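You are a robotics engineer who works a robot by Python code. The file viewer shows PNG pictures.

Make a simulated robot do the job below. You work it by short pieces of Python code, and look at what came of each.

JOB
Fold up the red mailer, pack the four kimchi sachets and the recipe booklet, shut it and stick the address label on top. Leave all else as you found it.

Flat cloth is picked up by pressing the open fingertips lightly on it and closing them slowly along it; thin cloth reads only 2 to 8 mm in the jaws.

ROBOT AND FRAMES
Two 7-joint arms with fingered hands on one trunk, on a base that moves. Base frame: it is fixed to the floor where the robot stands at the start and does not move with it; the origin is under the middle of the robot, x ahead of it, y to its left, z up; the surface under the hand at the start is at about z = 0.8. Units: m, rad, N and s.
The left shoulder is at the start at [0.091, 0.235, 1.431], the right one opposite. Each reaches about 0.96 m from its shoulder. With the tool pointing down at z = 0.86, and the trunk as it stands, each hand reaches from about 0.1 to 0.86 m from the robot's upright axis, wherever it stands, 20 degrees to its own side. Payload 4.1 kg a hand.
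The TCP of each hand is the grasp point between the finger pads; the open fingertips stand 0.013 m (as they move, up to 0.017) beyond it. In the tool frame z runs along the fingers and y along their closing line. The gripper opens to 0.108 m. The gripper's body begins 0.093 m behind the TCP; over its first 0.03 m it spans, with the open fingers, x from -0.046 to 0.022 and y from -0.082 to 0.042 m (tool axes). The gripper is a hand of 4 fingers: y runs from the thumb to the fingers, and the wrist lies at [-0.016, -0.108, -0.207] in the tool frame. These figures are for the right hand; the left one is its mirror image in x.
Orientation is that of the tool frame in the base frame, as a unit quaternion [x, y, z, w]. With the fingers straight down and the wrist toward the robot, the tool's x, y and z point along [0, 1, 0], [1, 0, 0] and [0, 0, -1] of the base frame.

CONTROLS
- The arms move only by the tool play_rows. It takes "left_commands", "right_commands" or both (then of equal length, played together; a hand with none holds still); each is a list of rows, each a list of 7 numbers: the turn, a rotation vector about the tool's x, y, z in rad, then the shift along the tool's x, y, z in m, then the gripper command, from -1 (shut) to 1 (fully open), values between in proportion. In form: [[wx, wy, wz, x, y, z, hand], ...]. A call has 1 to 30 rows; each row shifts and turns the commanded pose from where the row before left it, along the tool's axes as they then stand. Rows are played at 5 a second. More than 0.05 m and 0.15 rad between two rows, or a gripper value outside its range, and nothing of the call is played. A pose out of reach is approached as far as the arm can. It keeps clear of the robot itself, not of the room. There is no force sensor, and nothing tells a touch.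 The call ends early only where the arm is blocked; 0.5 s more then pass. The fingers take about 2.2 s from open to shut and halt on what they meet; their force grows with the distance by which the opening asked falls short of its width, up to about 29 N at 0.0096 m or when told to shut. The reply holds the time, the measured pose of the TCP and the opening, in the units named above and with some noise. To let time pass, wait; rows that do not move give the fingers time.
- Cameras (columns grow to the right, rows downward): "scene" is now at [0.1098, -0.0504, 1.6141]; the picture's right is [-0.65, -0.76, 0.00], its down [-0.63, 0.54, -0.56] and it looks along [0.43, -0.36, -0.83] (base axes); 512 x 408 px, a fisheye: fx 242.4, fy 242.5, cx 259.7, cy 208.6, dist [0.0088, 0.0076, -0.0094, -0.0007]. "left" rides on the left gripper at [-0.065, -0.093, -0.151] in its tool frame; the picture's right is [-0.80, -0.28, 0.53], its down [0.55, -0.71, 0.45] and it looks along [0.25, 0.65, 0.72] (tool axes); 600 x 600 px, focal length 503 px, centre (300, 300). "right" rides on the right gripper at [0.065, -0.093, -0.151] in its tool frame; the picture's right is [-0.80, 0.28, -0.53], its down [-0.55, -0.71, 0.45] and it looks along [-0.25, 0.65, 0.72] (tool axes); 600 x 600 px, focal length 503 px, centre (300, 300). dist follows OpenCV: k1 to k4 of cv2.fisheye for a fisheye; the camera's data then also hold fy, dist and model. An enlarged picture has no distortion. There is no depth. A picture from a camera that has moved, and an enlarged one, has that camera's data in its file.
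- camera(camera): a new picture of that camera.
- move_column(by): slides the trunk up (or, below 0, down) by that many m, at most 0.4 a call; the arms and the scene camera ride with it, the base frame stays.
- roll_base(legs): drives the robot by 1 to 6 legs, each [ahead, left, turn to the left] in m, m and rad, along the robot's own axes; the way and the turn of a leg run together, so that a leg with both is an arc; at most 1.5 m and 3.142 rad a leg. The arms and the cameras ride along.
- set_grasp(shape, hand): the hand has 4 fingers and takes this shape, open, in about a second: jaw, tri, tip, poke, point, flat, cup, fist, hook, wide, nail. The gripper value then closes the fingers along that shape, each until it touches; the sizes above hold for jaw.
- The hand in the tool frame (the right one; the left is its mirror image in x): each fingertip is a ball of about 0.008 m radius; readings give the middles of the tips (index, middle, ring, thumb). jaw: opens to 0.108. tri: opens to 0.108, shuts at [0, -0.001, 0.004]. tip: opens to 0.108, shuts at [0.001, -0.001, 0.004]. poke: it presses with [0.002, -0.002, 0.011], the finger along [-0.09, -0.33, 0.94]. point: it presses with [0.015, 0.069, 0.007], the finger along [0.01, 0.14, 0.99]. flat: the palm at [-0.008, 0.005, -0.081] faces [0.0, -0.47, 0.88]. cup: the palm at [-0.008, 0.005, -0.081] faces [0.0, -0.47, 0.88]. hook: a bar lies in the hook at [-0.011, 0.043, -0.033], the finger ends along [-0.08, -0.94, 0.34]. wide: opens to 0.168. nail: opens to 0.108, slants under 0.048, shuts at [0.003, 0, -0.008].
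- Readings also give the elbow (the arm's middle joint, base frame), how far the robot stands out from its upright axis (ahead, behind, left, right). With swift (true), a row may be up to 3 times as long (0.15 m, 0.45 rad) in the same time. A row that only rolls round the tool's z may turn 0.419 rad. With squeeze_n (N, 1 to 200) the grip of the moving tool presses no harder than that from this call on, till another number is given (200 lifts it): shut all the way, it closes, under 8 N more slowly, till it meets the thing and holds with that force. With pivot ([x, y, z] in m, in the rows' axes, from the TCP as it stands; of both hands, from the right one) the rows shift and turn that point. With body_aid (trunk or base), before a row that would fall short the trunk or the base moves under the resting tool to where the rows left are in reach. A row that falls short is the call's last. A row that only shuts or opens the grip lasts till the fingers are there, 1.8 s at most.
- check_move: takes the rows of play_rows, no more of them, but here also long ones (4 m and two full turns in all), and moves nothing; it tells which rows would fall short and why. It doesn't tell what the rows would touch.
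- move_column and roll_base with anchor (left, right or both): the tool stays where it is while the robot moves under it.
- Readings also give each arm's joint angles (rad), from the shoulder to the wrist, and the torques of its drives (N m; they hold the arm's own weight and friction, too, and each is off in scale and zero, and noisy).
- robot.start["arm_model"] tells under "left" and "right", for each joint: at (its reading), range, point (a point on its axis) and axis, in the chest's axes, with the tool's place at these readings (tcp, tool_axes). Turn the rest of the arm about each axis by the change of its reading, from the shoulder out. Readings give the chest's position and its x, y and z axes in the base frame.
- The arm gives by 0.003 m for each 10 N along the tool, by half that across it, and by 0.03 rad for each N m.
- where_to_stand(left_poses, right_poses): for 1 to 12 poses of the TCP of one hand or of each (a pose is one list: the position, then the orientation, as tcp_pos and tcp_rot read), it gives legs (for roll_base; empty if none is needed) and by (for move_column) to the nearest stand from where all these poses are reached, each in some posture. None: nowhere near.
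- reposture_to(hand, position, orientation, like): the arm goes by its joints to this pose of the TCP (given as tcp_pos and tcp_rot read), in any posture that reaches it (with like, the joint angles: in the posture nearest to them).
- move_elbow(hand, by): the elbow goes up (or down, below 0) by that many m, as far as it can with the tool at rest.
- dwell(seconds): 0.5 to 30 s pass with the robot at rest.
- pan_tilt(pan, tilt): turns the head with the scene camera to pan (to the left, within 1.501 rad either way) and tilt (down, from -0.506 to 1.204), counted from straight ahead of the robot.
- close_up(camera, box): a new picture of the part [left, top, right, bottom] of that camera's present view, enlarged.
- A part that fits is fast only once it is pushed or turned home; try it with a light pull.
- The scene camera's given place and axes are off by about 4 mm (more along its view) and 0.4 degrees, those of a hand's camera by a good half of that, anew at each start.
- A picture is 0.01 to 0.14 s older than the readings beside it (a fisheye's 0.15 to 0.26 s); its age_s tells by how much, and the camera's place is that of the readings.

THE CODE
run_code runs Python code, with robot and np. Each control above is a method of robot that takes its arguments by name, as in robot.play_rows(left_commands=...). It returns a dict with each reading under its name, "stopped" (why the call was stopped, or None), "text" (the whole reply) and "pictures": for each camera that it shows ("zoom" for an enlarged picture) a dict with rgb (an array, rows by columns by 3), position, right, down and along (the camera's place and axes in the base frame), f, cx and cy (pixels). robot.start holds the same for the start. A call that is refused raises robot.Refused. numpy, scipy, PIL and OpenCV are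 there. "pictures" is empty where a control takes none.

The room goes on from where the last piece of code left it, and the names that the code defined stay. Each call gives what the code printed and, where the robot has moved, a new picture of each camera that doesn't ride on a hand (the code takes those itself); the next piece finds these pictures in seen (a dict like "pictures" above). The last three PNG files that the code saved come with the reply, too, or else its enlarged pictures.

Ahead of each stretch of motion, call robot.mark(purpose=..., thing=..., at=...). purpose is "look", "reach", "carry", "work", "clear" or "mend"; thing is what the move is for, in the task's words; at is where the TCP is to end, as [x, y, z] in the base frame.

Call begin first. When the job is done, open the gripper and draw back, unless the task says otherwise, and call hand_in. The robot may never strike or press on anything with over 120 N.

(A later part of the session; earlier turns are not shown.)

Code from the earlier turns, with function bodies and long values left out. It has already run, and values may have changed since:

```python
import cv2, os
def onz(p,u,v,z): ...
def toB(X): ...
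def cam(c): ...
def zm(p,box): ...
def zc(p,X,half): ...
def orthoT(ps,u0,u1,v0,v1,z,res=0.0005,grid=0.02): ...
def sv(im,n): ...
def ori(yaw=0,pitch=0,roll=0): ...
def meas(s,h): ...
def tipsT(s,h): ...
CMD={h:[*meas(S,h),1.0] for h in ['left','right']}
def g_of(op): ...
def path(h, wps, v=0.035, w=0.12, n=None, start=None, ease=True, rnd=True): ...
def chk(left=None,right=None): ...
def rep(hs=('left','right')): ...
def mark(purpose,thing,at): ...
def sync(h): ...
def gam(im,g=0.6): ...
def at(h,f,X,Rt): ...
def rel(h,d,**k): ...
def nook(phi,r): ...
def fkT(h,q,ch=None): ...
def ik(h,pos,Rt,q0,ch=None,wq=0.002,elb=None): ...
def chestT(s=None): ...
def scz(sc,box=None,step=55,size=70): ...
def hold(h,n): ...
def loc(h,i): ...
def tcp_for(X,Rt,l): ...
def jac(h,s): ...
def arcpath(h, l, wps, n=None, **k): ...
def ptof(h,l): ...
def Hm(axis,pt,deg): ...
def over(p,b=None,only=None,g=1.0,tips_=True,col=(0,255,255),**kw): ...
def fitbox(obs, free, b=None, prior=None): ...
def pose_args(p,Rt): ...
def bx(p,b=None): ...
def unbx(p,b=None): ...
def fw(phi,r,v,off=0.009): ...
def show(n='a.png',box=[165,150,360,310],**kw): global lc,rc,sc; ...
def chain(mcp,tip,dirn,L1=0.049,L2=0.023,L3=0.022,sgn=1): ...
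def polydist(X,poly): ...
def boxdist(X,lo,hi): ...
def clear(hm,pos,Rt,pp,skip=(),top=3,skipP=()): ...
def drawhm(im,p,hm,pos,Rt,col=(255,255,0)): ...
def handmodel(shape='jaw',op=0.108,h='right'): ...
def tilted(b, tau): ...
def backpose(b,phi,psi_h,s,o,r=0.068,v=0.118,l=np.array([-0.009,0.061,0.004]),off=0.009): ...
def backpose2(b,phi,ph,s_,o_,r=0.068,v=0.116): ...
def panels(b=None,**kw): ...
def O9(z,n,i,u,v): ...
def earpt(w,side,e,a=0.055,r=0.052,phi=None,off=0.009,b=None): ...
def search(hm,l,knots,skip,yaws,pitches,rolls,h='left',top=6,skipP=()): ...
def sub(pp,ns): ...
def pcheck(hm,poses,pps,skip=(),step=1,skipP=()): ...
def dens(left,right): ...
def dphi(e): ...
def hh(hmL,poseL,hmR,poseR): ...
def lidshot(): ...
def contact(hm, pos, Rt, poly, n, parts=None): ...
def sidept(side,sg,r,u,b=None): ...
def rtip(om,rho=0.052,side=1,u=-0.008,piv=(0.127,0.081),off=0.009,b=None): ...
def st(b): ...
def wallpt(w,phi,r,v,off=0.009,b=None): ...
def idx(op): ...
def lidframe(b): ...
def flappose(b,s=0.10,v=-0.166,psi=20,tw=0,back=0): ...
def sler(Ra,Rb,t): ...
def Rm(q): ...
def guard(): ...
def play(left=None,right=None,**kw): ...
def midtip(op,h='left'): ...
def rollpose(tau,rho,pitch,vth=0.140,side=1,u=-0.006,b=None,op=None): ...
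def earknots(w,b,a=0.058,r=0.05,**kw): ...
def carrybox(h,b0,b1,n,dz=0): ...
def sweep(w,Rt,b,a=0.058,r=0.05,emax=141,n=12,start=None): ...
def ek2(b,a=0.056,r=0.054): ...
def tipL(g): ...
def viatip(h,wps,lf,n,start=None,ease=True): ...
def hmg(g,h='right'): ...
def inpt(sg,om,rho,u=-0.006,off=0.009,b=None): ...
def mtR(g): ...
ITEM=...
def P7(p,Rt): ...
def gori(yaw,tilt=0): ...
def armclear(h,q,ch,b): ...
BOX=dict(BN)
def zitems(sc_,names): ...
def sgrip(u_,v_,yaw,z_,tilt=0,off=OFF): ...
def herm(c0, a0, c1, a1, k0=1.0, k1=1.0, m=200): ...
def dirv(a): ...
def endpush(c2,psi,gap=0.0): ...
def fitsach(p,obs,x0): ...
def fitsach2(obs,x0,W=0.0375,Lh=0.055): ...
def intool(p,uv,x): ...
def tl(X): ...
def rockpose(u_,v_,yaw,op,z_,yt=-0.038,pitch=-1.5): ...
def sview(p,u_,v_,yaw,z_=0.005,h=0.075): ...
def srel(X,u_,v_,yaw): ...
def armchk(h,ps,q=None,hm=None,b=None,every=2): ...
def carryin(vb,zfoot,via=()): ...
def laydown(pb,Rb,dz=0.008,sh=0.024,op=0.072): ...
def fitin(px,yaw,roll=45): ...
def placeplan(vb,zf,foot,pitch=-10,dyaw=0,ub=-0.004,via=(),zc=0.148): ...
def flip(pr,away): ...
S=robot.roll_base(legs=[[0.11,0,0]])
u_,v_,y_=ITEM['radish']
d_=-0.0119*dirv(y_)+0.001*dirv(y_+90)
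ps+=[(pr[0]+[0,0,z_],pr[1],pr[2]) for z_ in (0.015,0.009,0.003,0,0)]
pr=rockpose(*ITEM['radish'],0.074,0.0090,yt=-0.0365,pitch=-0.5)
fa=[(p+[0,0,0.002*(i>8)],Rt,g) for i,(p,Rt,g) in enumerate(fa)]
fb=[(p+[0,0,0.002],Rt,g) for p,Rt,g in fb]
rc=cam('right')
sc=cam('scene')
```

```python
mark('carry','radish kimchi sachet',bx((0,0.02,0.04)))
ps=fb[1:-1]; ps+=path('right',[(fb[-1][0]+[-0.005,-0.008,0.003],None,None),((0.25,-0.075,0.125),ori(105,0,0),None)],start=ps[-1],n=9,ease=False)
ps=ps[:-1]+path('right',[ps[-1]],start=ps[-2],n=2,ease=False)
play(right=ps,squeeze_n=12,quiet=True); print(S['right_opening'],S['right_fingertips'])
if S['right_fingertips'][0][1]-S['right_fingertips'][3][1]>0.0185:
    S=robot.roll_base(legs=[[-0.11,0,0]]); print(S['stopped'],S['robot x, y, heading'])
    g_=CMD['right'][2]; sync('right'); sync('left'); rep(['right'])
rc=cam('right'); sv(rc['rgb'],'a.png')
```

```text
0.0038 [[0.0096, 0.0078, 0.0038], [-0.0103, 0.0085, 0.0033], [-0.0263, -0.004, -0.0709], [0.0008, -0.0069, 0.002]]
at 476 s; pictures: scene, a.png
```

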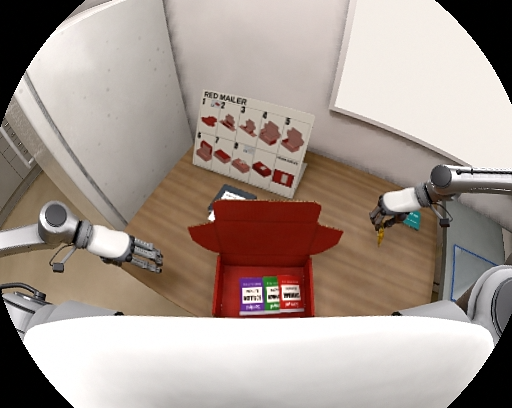

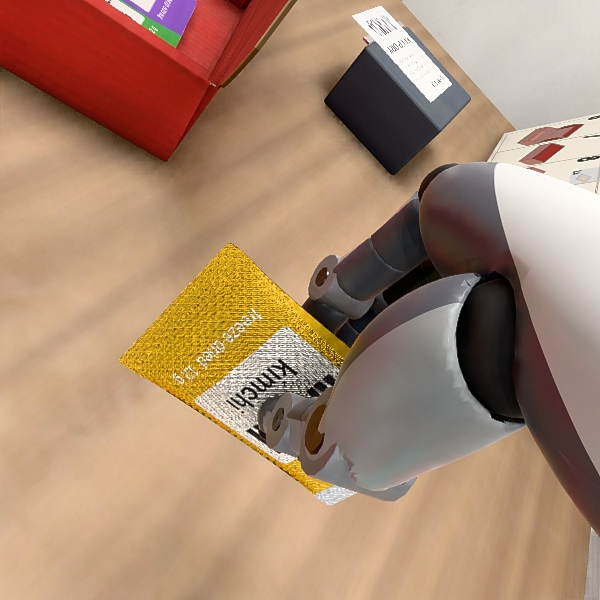

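```python
zd2=zm(rc,[310,0,490,180]); zd3=zm(rc,[340,0,420,80])
c_,Rs=fitin([(229,241),(118,360),(329,506)],105,75)
pT,Rt_=meas(S,'right'); foot=Rt_.T@(c_-0.0375*Rs[:,1]-pT)
S=robot.roll_base(legs=[[-0.11,0,0]]); print(S['stopped'],S['robot x, y, heading'])
sync('right'); sync('left'); rep(['right'])
rc=cam('right'); sv(np.hstack([rc['rgb'],zd2['rgb'],zd3['rgb']]),'a.png')
```

```text
centre [247.6 -78.1 126.4] yaw,pitch,roll [12.3  3.8 77.8] res [ 0.  0. -0. -0.  0.  0.]
[[194.7, -81.6, 166.7], [193.3, -98.1, 93.6], [301.9, -58.2, 159.3], [300.5, -74.7, 86.2]]
in tool [ 1.2 -2.6 -1.8] foot [  4.2 -10.3  34.7]
tips in sachet [[-8.5, -4.0, -11.1], [11.3, -1.8, -12.3], [22.6, 69.3, 14.9], [0.9, -4.6, 3.4]]
None [0.1774, -0.3758, 0.189]
right tcp [ 151.5 -121.7  125.5] err [0. 0. 0.] ang [ 1.051e+02 -1.000e-01 -2.000e-01] rerr 0.000 open 0.0038 tri
   tips [[141.5, -117.1, 121.4], [158.7, -112.9, 122.3], [177.6, -118.6, 196.5], [152.5, -128.5, 123.5]]
   q [1.405, 1.588, -2.005, 2.18, 2.175, -0.417, -1.182] elbow [ 0.06 -0.41  0.59]
   tau [11.91, 6.08, 6.61, 1.08, -0.15, 0.26, 0.06]
t 478.2 chest [-0.385  0.022  0.496]
at 478 s; pictures: scene, a.png
```

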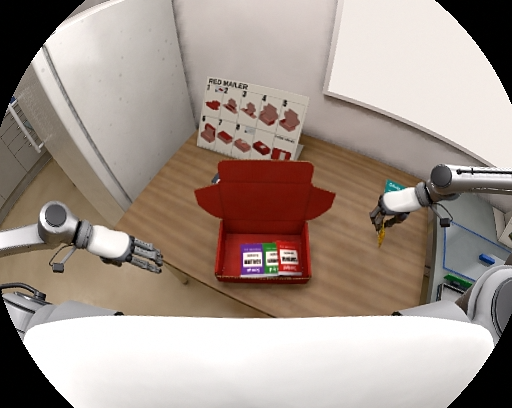

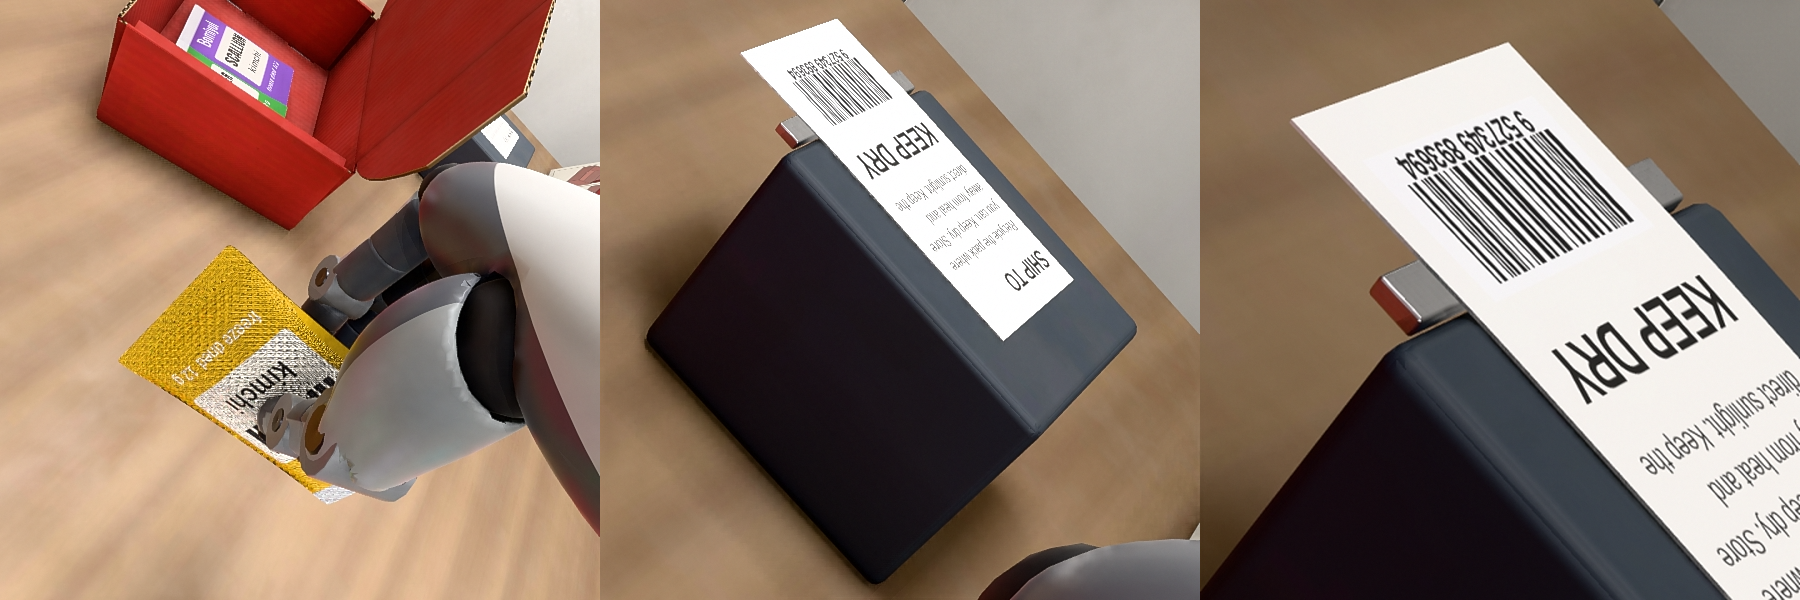

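```python
wps,pb,Rb=placeplan(0.034,0.0085,foot*[1,0.8,1.03],pitch=-8,dyaw=2,zc=0.135)
wps[0]=(wps[0][0],ori(108,0,0),None)
ps=path('right',wps,v=0.04,w=0.14)
ld,pe=laydown(pb,Rb,dz=0.005,sh=0.024,op=0.068); print(len(ps),unbx(pb),unbx(pe),clear(hmg(g_of(0.068)),pe,Rb,panels(BOX)))
q=armchk('right',ps,every=2); print(q.round(2)); r_=chk(right=ps)
```

```text
14 [-0.00026572  0.00978955  0.04327904] [-0.00026572  0.03378955  0.03827904] [(15.7, 'r0', 'bL'), (16.9, 'r0', 'aL'), (18.5, 'i2', 'base')]
0 [ 145. -117.  126.] e0.0000 q4 2.18 (0.235, 'dR') [(108.5, 'm0', 'dR'), (114.0, 'i2', 'table')]
2 [ 97. -79. 130.] e0.0001 q4 2.36 (0.197, 'dR') [(68.4, 'r0', 'dR'), (118.4, 'i2', 'table')]
4 [ 43. -28. 135.] e0.0000 q4 2.50 (0.159, 'dR') [(59.2, 'palm', 'dR'), (81.2, 'i2', 'aR')]
6 [ 14.  42. 135.] e0.0000 q4 2.51 (0.108, 'T') [(42.6, 'i2', 'aR'), (42.6, 'm2', 'sR')]
8 [-14. 113. 131.] e0.0000 q4 2.45 (0.049, 'T') [(46.7, 'wrist', 'T'), (50.7, 'palm', 'L')]
10 [-38. 175. 111.] e0.0000 q4 2.34 (0.026, 'T') [(36.7, 'wrist', 'T'), (45.2, 'palm', 'L')]
12 [-40. 179.  51.] e0.0000 q4 2.22 (0.021, 'T') [(33.1, 'wrist', 'L'), (33.4, 'wrist', 'T')]
13 [-40. 179.  43.] e0.0000 q4 2.20 (0.021, 'T') [(28.1, 'i2', 'base'), (30.1, 'i2', 'table')]
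[ 1.1   0.71 -1.79  2.2   0.72 -0.74  0.35]
every row is in reach
right fingertips at the last pose, as now bent (base frame): [[0.54, -0.302, 0.841], [0.559, -0.298, 0.842], [0.576, -0.294, 0.916], [0.552, -0.313, 0.845]]
at 478 s; pictures: scene
```

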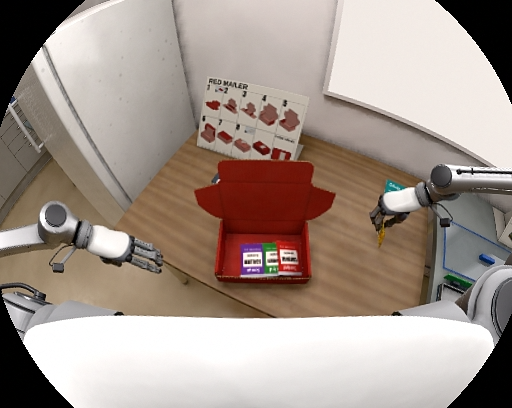

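```python
ps=path('right',wps,n=17)
mark('carry','radish kimchi sachet',pb)
play(right=ps,quiet=True); rep(['right'])
rc=cam('right'); r0=rc
ok=np.linalg.norm(meas(S,'right')[0]-pb)<0.006 and S['stopped'] is None
if ok:
    mark('clear','radish kimchi sachet',pe+[0,0,0.085])
    up=path('right',[(pe+[0,0,0.03],None,None),(pe+[0,0,0.085]-0.02*dirv(116),None,None)],start=ld[-1],n=4)
    play(right=ld+up,quiet=True); rep(['right'])
show('a.png',box=[170,130,360,320])
```

```text
right tcp [-41.1 179.8  44.4] err [-1.5  1.1  1.1] ang [ 1.178e+02 -8.000e+00 -1.000e-01] rerr 0.004 open 0.0036 tri
   tips [[-51.6, 181.4, 39.4], [-35.5, 189.4, 39.3], [-20.7, 197.2, 115.2], [-38.5, 173.1, 43.4]]
   q [1.152, 0.695, -1.862, 2.197, 0.654, -0.7, 0.445] elbow [ 0.16 -0.16  0.4 ]
   tau [17.47, 4.6, 7.27, 5.4, -0.84, 0.65, 0.0]
t 482.1 chest [-0.385  0.023  0.5  ]
right tcp [-43.4 183.3 124.3] err [-2.1  1.   1. ] ang [ 1.178e+02 -8.000e+00 -1.000e-01] rerr 0.004 open 0.0677 tri
   tips [[-70.3, 214.0, 115.0], [-53.1, 224.1, 114.4], [-20.1, 196.4, 184.9], [-20.3, 147.8, 127.2]]
   q [1.295, 0.756, -1.799, 2.351, 0.789, -0.759, 0.48] elbow [ 0.17 -0.16  0.46]
   tau [17.74, 4.57, 7.17, 4.54, -0.97, 0.57, 0.03]
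t 486.4 chest [-0.385  0.023  0.5  ]
at 486 s; pictures: scene, a.png
```

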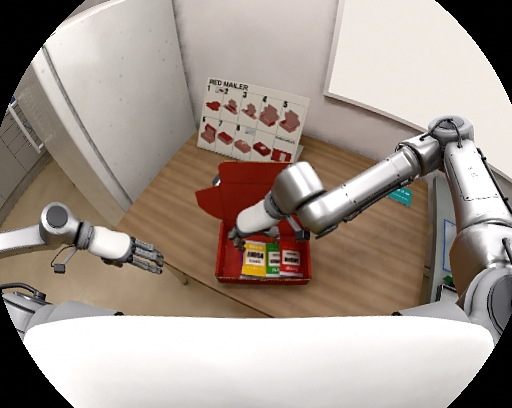

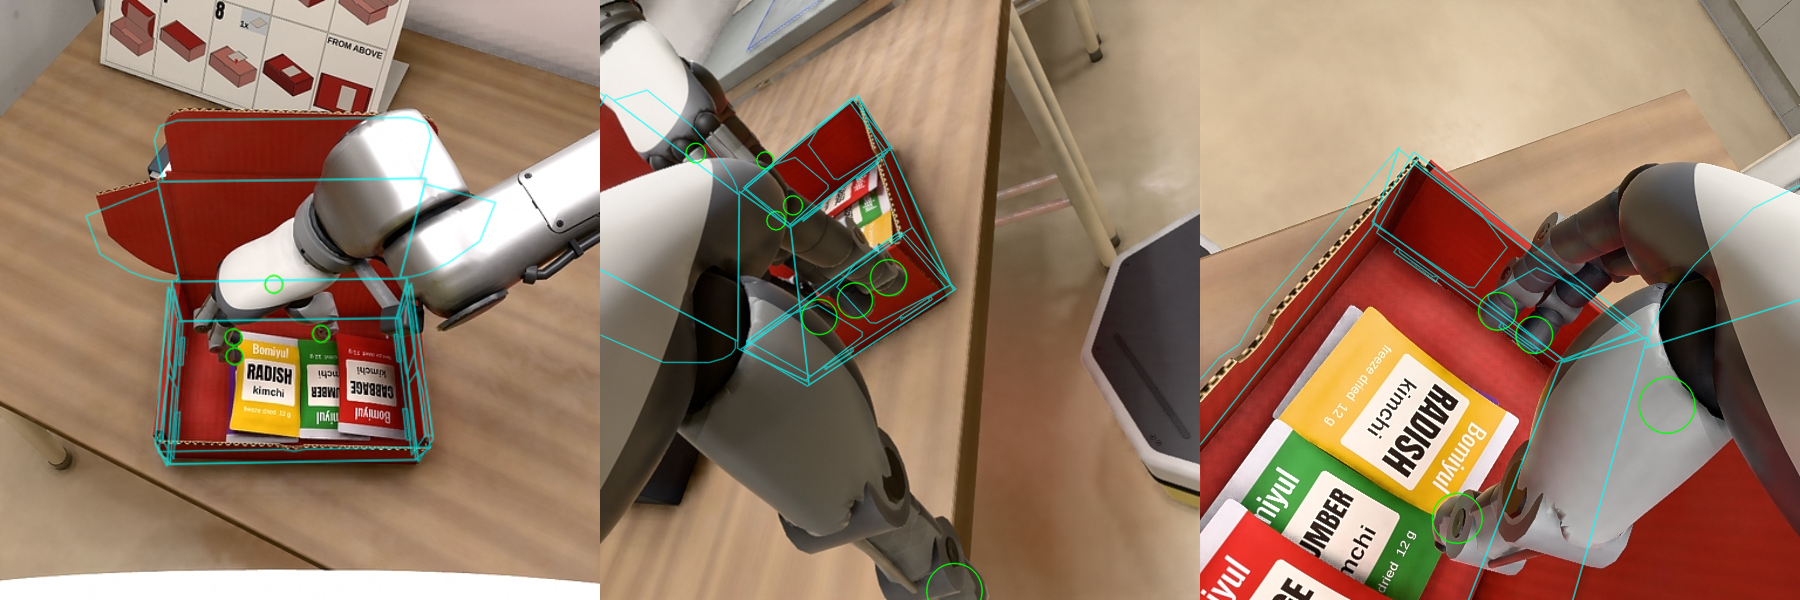

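```python
u_,v_,y_=ITEM['booklet']; Rg=ori(y_,0.6,0); pg=np.array([u_,v_,0.0105])+0.002*dirv(y_+90)
ps=path('right',[(bx((-0.016,-0.215,0.122)),ori(100,-6,0),g_of(0.08)),((0.17,-0.125,0.11),ori(60,-3,0),None),(pg+[-0.04,0.01,0.06],Rg,g_of(0.104)),(pg+[0,0,0.024],None,None)],v=0.04,w=0.14)
print(len(ps)); armchk('right',ps,every=4); r_=chk(right=ps)
if 'every row' in r_['text']:
    mark('reach','recipe booklet',pg)
    play(right=ps,quiet=True); rep(['right'])
    rc=cam('right'); sc=cam('scene'); zs_=zc(sc,pg,25); print(srel(tipsT(S,'right'),*ITEM['booklet']))
    sv(np.hstack([rc['rgb'],sview(rc,*ITEM['booklet'],z_=0.009),cv2.resize(zs_['rgb'],(600,600))]),'a.png')
```

```text
24
0 [-39. 178. 123.] e0.0000 q4 2.35 (0.03, 'T') [(38.1, 'wrist', 'T'), (46.0, 'palm', 'L')]
4 [  3.  73. 123.] e0.0000 q4 2.47 (0.077, 'T') [(41.5, 't2', 'aR'), (41.5, 't2', 'sR')]
8 [ 75. -53. 119.] e0.0000 q4 2.44 (0.168, 'dR') [(29.1, 'r0', 'dR'), (71.0, 'i2', 'aR')]
12 [ 175. -127.  109.] e0.0000 q4 2.22 (0.226, 'dR') [(94.6, 'i2', 'table'), (123.6, 'i0', 'dR')]
16 [ 290. -169.   89.] e0.0000 q4 1.97 (0.236, 'dR') [(75.7, 'i2', 'table'), (174.2, 't2', 'table2')]
20 [ 401. -209.   63.] e0.0000 q4 1.64 (0.255, 'dR') [(52.0, 'i2', 'table'), (131.2, 'r2', 'table2')]
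23 [ 433. -217.   34.] e0.0000 q4 1.45 (0.275, 'dR') [(23.1, 'i2', 'table'), (120.8, 'r0', 'table2')]
every row is in reach
right fingertips at the last pose, as now bent (base frame): [[0.951, -0.81, 0.833], [0.947, -0.829, 0.833], [0.893, -0.831, 0.897], [0.868, -0.799, 0.833]]
right tcp [ 430.  -217.1   35. ] err [-3.1 -0.1  0.5] ang [-2.2  0.5  0.1] rerr 0.005 open 0.1048 tri
   tips [[489.7, -209.7, 32.2], [488.5, -228.2, 31.1], [420.7, -243.7, 95.0], [371.0, -221.5, 31.8]]
   q [0.672, 1.269, -1.323, 1.497, 0.499, -0.653, 1.566] elbow [ 0.08 -0.4   0.41]
   tau [16.15, 17.28, 7.91, 1.05, -0.86, 0.05, 0.06]
t 492.2 chest [-0.384  0.022  0.497]
[[ 56.4  11.3  32.2]
 [ 55.8  -7.2  31.1]
 [-11.4 -25.1  95. ]
 [-61.9  -4.6  31.8]]
at 492 s; pictures: scene, a.png
```

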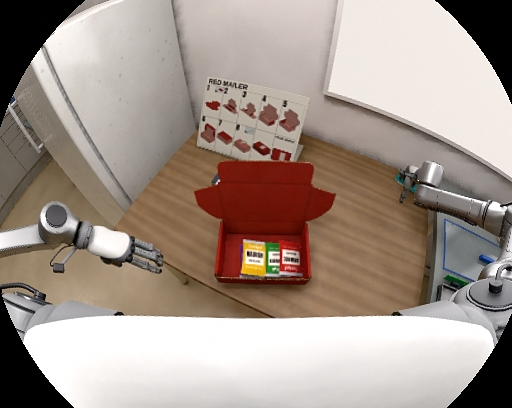

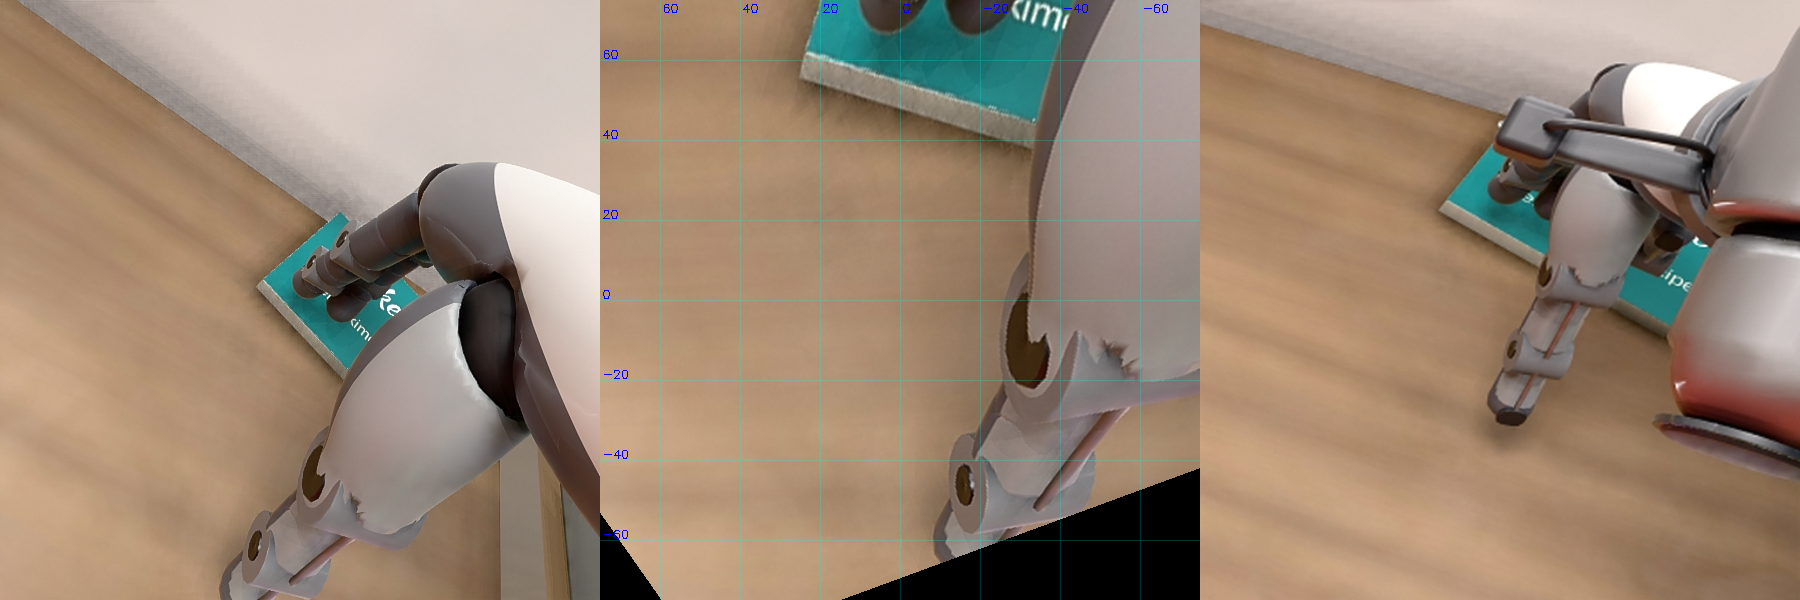

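```python
print(S['stopped'])
rc=cam('right'); sc=cam('scene'); zs_=zc(sc,np.array([0.5,-0.25,0]),28); za=zm(rc,[240,190,440,390])
o=orthoT([za],0.42,0.62,-0.37,-0.17,0.009,res=0.000333,grid=0.02); o2=orthoT([zs_],0.42,0.62,-0.37,-0.17,0.009,res=0.000333,grid=0.02)
sv(np.hstack([za['rgb'],cv2.resize(o,(600,600)),cv2.resize(o2,(600,600))]),'a.png')
```

```text
None
at 492 s; pictures: a.png
```

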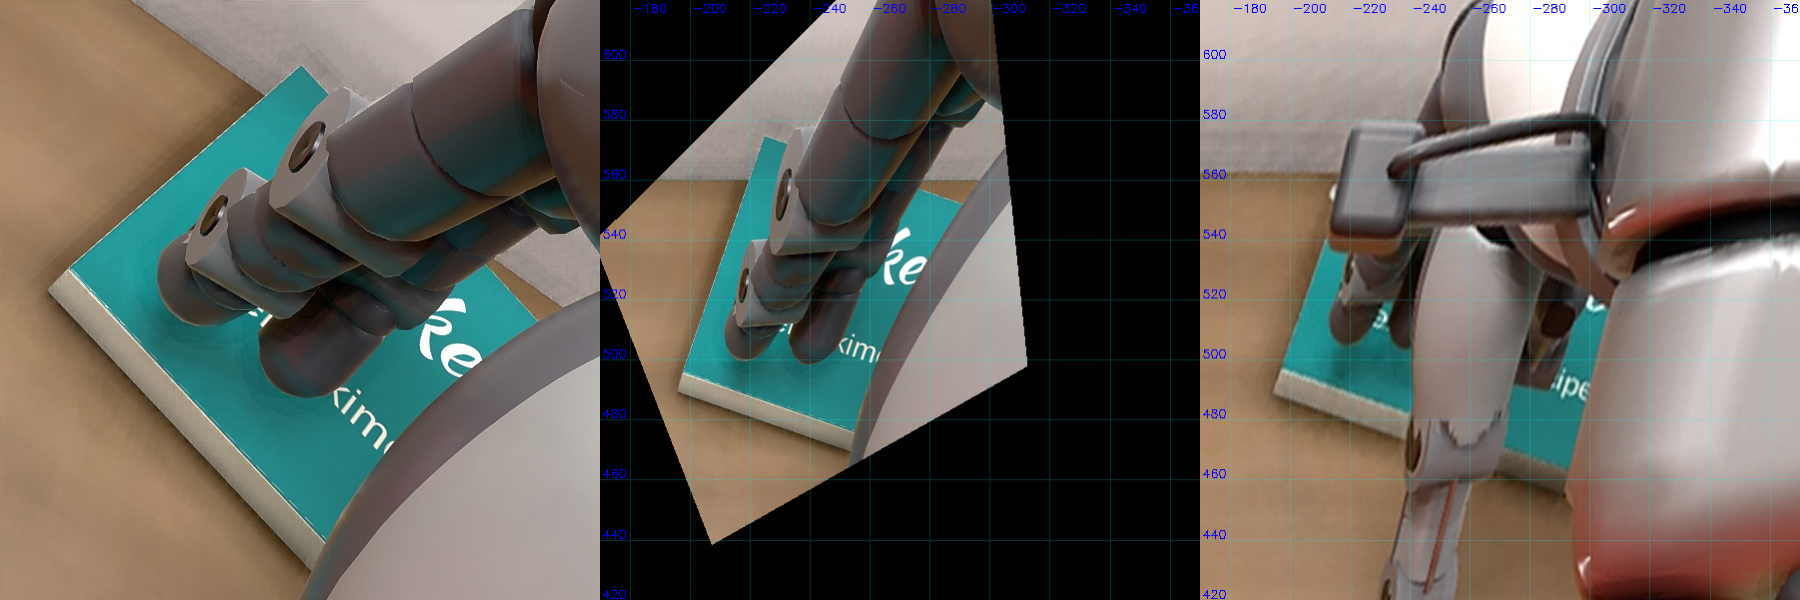

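```python
ITEM['booklet']=(0.516,-0.2685,-19); y_=-19
cb=np.array([0.516,-0.2685,0]); Rg=ori(y_,0,0); pp_=cb-0.060*dirv(y_)
mark('mend','recipe booklet',pp_-0.065*dirv(y_)+[0,0,0.017])
ps=path('right',[(pp_+[0,0,0.028],Rg,None)],n=3,ease=False)
ps+=[(pp_+[0,0,0.021],Rg,ps[-1][2]),(pp_+[0,0,0.0165],Rg,ps[-1][2]),(pp_+[0,0,0.016],Rg,ps[-1][2])]
ps+=path('right',[(pp_-0.065*dirv(y_)+[0,0,0.016],Rg,None)],start=ps[-1],n=6)
play(right=ps,quiet=True); rep(['right'])
rc=cam('right'); sc=cam('scene'); ce=cb-0.065*dirv(y_); zs_=zc(sc,ce,25); print(srel(tipsT(S,'right'),ce[0],ce[1],y_))
sv(np.hstack([rc['rgb'],sview(rc,ce[0],ce[1],y_,z_=0.008),cv2.resize(zs_['rgb'],(600,600))]),'a.png')
```

```text
right tcp [ 396.1 -227.2   16.3] err [-1.7  0.6  0.3] ang [-19.1   0.    0.3] rerr 0.005 open 0.105 tri
   tips [[455.4, -237.5, 13.1], [450.1, -254.9, 10.9], [379.9, -250.4, 76.3], [338.4, -214.3, 13.6]]
   q [0.597, 1.241, -1.271, 1.58, 0.442, -0.906, 1.845] elbow [ 0.06 -0.4   0.4 ]
   tau [14.87, 16.67, 7.67, 1.22, -1.06, -0.08, 0.02]
t 495.0 chest [-0.385  0.021  0.5  ]
[[  -2.4    9.6   13.1]
 [  -1.7   -8.6   10.9]
 [ -69.5  -27.2   76.3]
 [-120.6   -6.6   13.6]]
at 495 s; pictures: scene, a.png
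```

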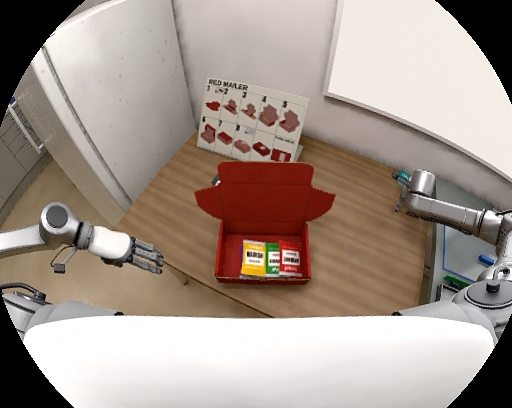

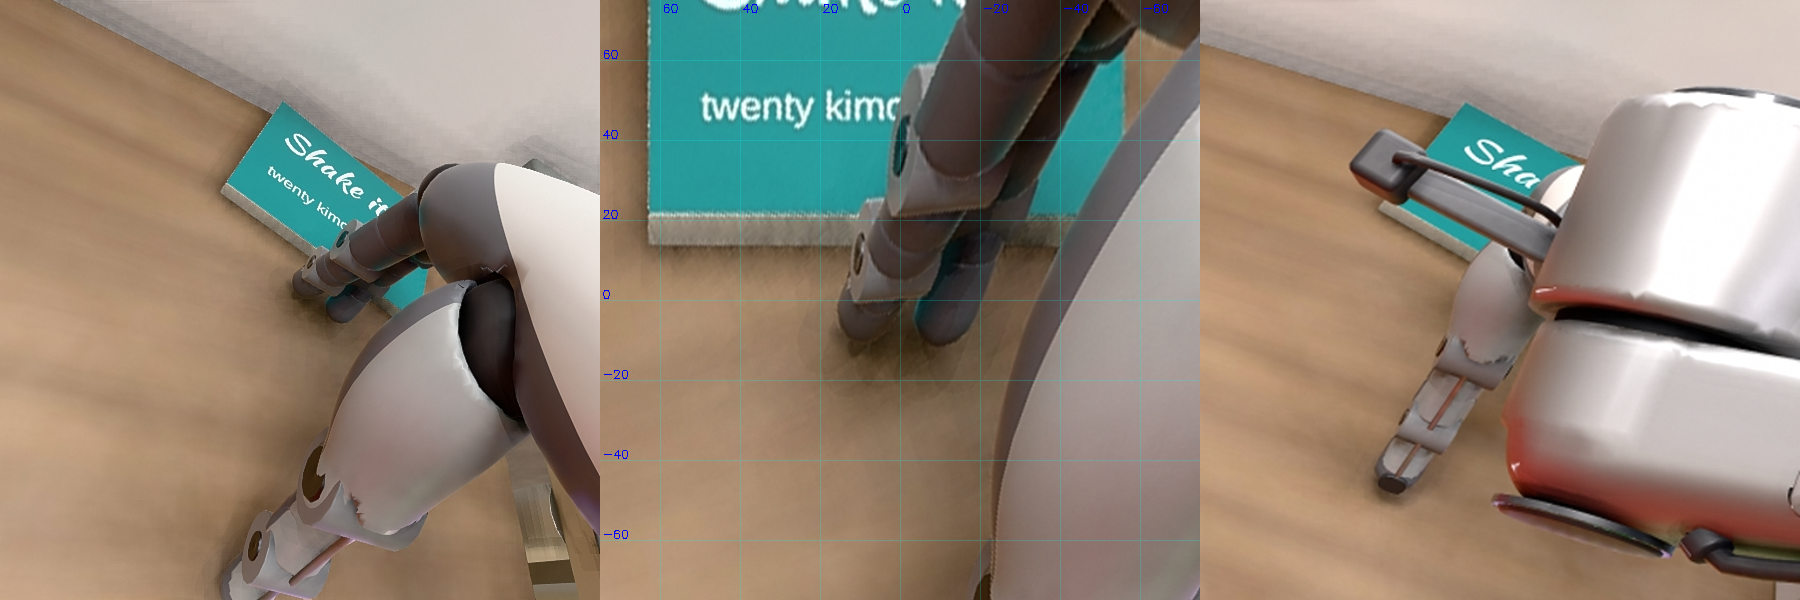

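```python
za=zm(rc,[210,90,370,250]); sv(za['rgb'],'a.png')
for z_ in (0.007,0.008,0.009):
    print(z_,srel([onz(rc,281,101,z_),onz(rc,226,182,z_),onz(rc,222,191,0)],0.516,-0.2685,-19).tolist(),(onz(rc,281,101,z_)*1000).round(1))
Rg=ori(-19,0.6,0); pg=cb-0.0065*dirv(-19)-0.022*dirv(71)+[0,0,0.0095]
ps=path('right',[(CMD['right'][0]+[0.006,-0.003,0.014],None,None),(pg+[0,0,0.022],Rg,None)],n=5)
armchk('right',ps,every=4); chk(right=ps+[(pg,Rg,ps[-1][2])])
```

```text
0.007 [[40.7, 63.6, 7.0], [-42.0, 63.3, 7.0], [-41.0, 62.5, 0.0]] [ 575.2 -221.6    7. ]
0.008 [[39.1, 63.6, 8.0], [-43.1, 63.3, 8.0], [-41.0, 62.5, 0.0]] [ 573.6 -221.1    8. ]
0.009 [[37.4, 63.6, 9.0], [-44.3, 63.3, 9.0], [-41.0, 62.5, 0.0]] [ 572.1 -220.6    9. ]
0 [ 406. -232.   30.] e0.0000 q4 1.55 (0.247, 'dR') [(18.0, 'i2', 'table'), (88.7, 'r0', 'table2')]
4 [ 503. -287.   32.] e0.0000 q4 1.08 (0.324, 'dR') [(20.1, 'i2', 'table'), (34.7, 'r1', 'table2')]
every row is in reach
right fingertips at the last pose, as now bent (base frame): [[1.015, -0.918, 0.808], [1.003, -0.933, 0.807], [0.937, -0.911, 0.872], [0.906, -0.866, 0.808]]
at 495 s; pictures: scene, a.png
```

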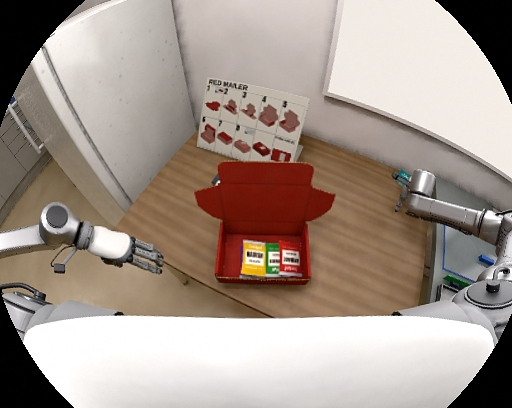

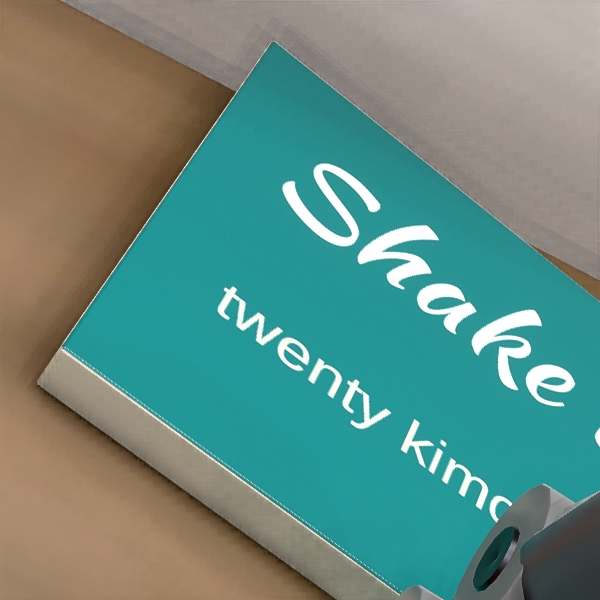

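```python
pg=cb-0.0055*dirv(-19)-0.021*dirv(71)+[0,0,0.0097]
mark('mend','recipe booklet',pg-0.06*dirv(-19))
ps=path('right',[(CMD['right'][0]+[0.006,-0.003,0.014],None,None),(pg+[0,0,0.020],Rg,None)],n=6)
ps+=[(pg+[0,0,0.014],Rg,ps[-1][2])]
play(right=ps,quiet=True); rep(['right']); print(srel(tipsT(S,'right'),0.516,-0.2685,-19))
rc=cam('right'); sv(np.hstack([rc['rgb'],sview(rc,0.516,-0.2685,-19,z_=0.006)]),'a.png')
```

```text
right tcp [ 499.8 -286.    23.7] err [-4.1  0.6 -0. ] ang [-19.    0.4   0.2] rerr 0.005 open 0.105 tri
   tips [[559.2, -296.1, 20.8], [553.9, -313.5, 18.7], [483.4, -309.0, 83.7], [442.0, -273.2, 20.6]]
   q [0.735, 1.127, -1.311, 1.108, 0.721, -0.665, 1.496] elbow [ 0.1  -0.35  0.39]
   tau [17.24, 16.68, 6.9, -0.36, -1.07, 0.21, 0.12]
t 497.0 chest [-0.384  0.022  0.498]
[[ 49.8 -12.   20.8]
 [ 50.5 -30.2  18.7]
 [-17.7 -48.9  83.7]
 [-68.4 -28.5  20.6]]
at 497 s; pictures: scene, a.png
```

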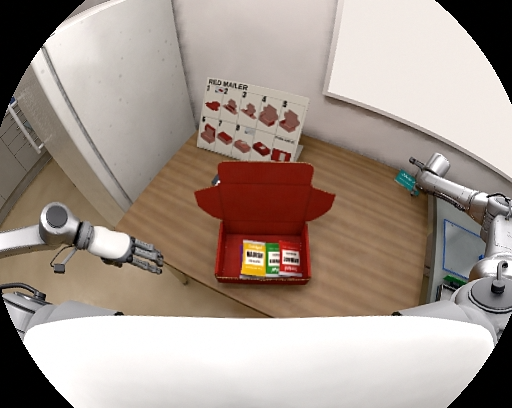

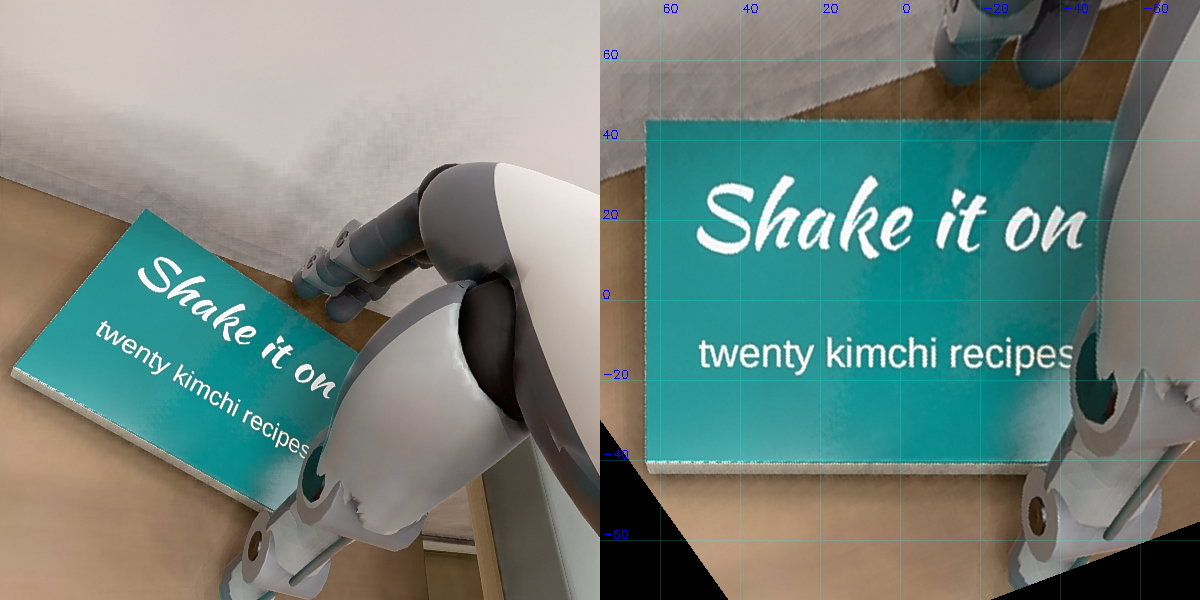

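```python
pg=pg+0.002*dirv(-19); g_=CMD['right'][2]
play(right=[(pg+[0,0,0.011],Rg,g_),(pg+[0,0,0.005],Rg,g_),(pg,Rg,g_)],quiet=True); rep(['right']); print(srel(tipsT(S,'right'),0.516,-0.2685,-19))
rc=cam('right'); sv(np.hstack([rc['rgb'],sview(rc,0.516,-0.2685,-19,z_=0.006)]),'a.png')
```

```text
right tcp [ 503.3 -288.5   10.2] err [-2.6 -1.3  0.5] ang [-19.1   0.5   0.1] rerr 0.004 open 0.1049 tri
   tips [[562.6, -298.8, 7.4], [557.3, -316.2, 5.3], [486.7, -311.4, 70.2], [445.5, -275.6, 7.0]]
   q [0.73, 1.093, -1.311, 1.047, 0.724, -0.639, 1.48] elbow [ 0.1  -0.35  0.38]
   tau [17.39, 16.95, 6.28, -0.6, -0.97, 0.21, 0.05]
t 498.0 chest [-0.384  0.022  0.498]
[[ 53.9 -13.4   7.4]
 [ 54.6 -31.6   5.3]
 [-13.8 -50.1  70.2]
 [-64.3 -29.6   7. ]]
at 498 s; pictures: scene, a.png
```

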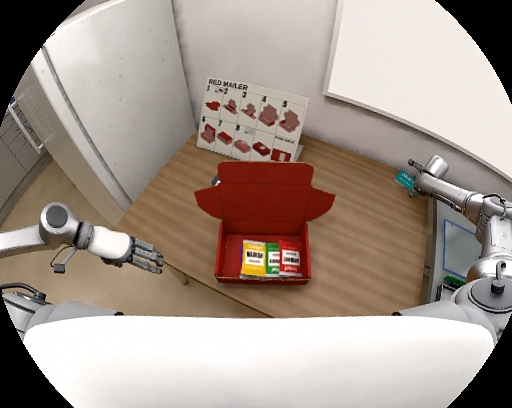

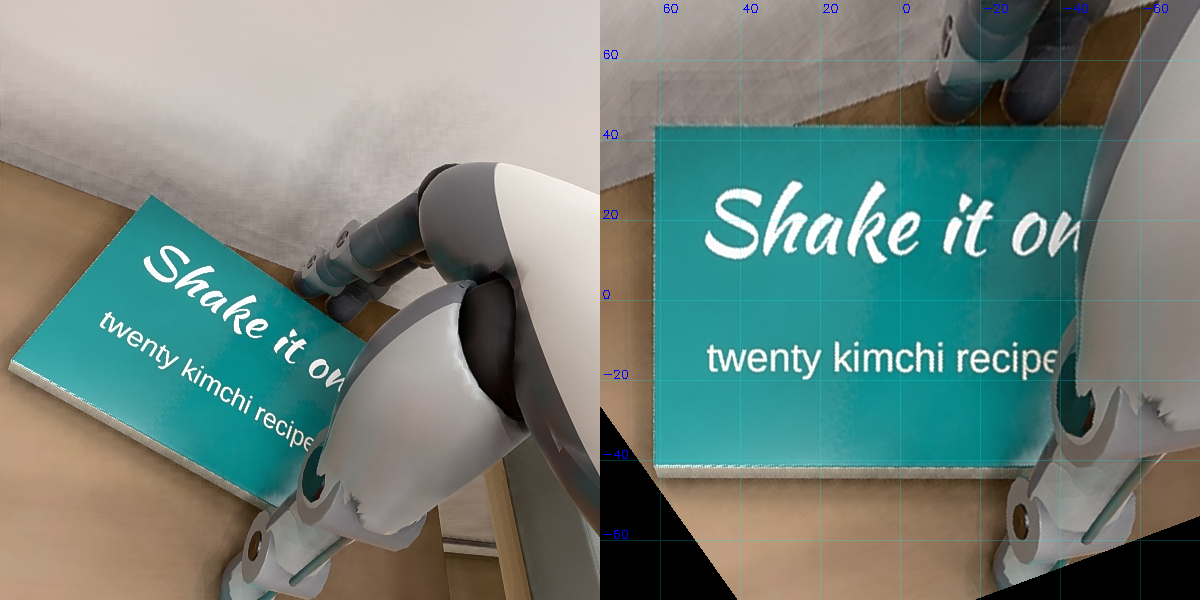

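```python
play(right=[(pg,Rg,g_of(0.094)),(pg,Rg,g_of(0.084)),(pg,Rg,g_of(0.076))],squeeze_n=8,quiet=True); print(S['right_opening'],S['right_fingertips'])
p2=pg-0.05*dirv(-12)
play(right=path('right',[(p2,None,None)],n=4),quiet=True); rep(['right'])
c2=cb-0.05*dirv(-12)-0.006*dirv(-19); print(srel(tipsT(S,'right'),c2[0],c2[1],-19))
rc=cam('right'); sv(np.hstack([rc['rgb'],sview(rc,c2[0],c2[1],-19,z_=0.006)]),'a.png')
```

```text
0.0838 [[0.0086, 0.05, 0.0038], [-0.0088, 0.0498, 0.0039], [-0.0271, -0.0071, -0.0694], [-0.0052, -0.047, 0.003]]
right tcp [ 454.6 -277.7   10.7] err [-2.3 -0.8  1. ] ang [-19.2   0.5  -0.1] rerr 0.005 open 0.0844 tri
   tips [[504.5, -285.7, 6.8], [498.8, -302.4, 7.2], [441.2, -301.7, 81.7], [408.5, -267.1, 7.3]]
   q [0.648, 1.192, -1.292, 1.304, 0.56, -0.73, 1.679] elbow [ 0.08 -0.39  0.39]
   tau [15.22, 16.29, 6.17, 1.18, -0.67, 0.21, 0.03]
t 501.0 chest [-0.384  0.022  0.5  ]
[[ 50.3 -13.9   6.8]
 [ 50.4 -31.5   7.2]
 [ -4.3 -49.7  81.7]
 [-46.4 -27.6   7.3]]
at 501 s; pictures: scene, a.png
```

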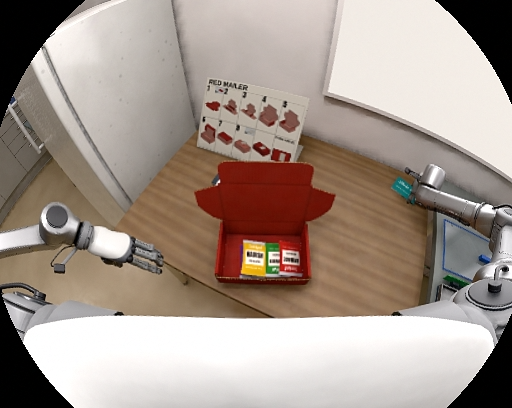

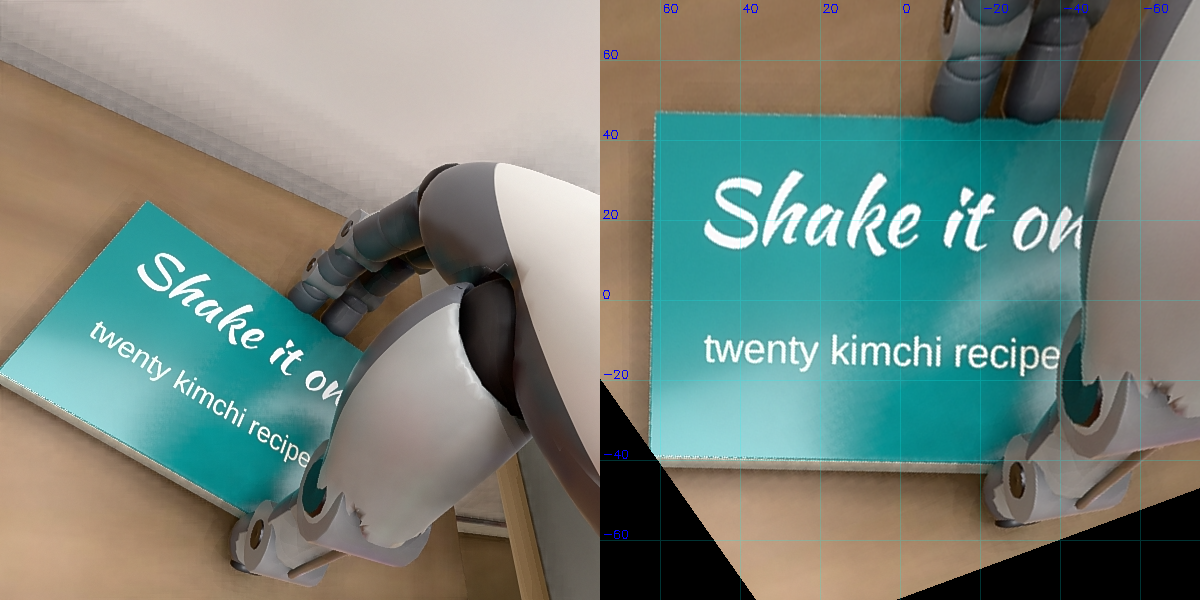

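```python
p3=p2+0.026*dirv(70)+[0,0,-0.0008]; Rg2=ori(-20,0.6,0)
mark('reach','recipe booklet',p3)
ps=[(p2,Rg,g_of(0.092)),(p2+[0,0,0.001],Rg,g_of(0.097))]+path('right',[(p3+[0,0,0.001],Rg2,None)],start=(p2+[0,0,0.001],Rg,g_of(0.097)),n=2,ease=False)+[(p3,Rg2,g_of(0.094)),(p3,Rg2,g_of(0.07))]
play(right=ps,squeeze_n=12,quiet=True); rep(['right']); print(S['right_fingertips'])
mark('carry','recipe booklet',bx((0,-0.012,0.036)))
g_=CMD['right'][2]
play(right=[(p3+np.array(d_),Rg2,g_) for d_ in [(0,0,0.002),(-0.001,0,0.005),(-0.004,0.001,0.010),(-0.010,0.003,0.018),(-0.02,0.007,0.028)]],quiet=True); rep(['right']); print(S['right_fingertips'])
rc=cam('right'); sc=cam('scene'); sv(np.hstack([rc['rgb'],cv2.resize(zc(sc,p3,25)['rgb'],(600,600))]),'a.png')
```

```text
right tcp [ 461.5 -252.    10.1] err [-4.4  0.3  1.2] ang [-20.    0.5  -0.1] rerr 0.003 open 0.087 tri
   tips [[510.7, -260.3, 6.0], [504.9, -278.4, 6.3], [444.6, -274.4, 76.2], [414.7, -240.0, 5.7]]
   q [0.681, 1.143, -1.288, 1.281, 0.574, -0.782, 1.676] elbow [ 0.09 -0.37  0.38]
   tau [15.41, 14.57, 6.0, 0.1, -0.76, 0.12, 0.06]
t 503.7 chest [-0.384  0.022  0.5  ]
[[0.0091, 0.0491, 0.0045], [-0.0099, 0.0498, 0.0042], [-0.0269, -0.0077, -0.0661], [-0.0047, -0.0481, 0.004]]
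right tcp [ 442.9 -245.3   37.3] err [-3.   0.1  0.4] ang [-20.1   0.8  -0.2] rerr 0.005 open 0.0817 tri
   tips [[491.7, -253.5, 34.0], [485.8, -270.5, 34.5], [428.8, -269.8, 108.9], [397.1, -233.8, 34.2]]
   q [0.679, 1.225, -1.288, 1.445, 0.546, -0.859, 1.742] elbow [ 0.08 -0.39  0.41]
   tau [15.81, 15.9, 8.27, 0.91, -1.06, 0.05, 0.05]
t 505.2 chest [-0.384  0.021  0.5  ]
[[0.0091, 0.0486, 0.004], [-0.0089, 0.0489, 0.0035], [-0.0281, -0.0037, -0.0716], [-0.005, -0.047, 0.0024]]
at 505 s; pictures: scene, a.png
```

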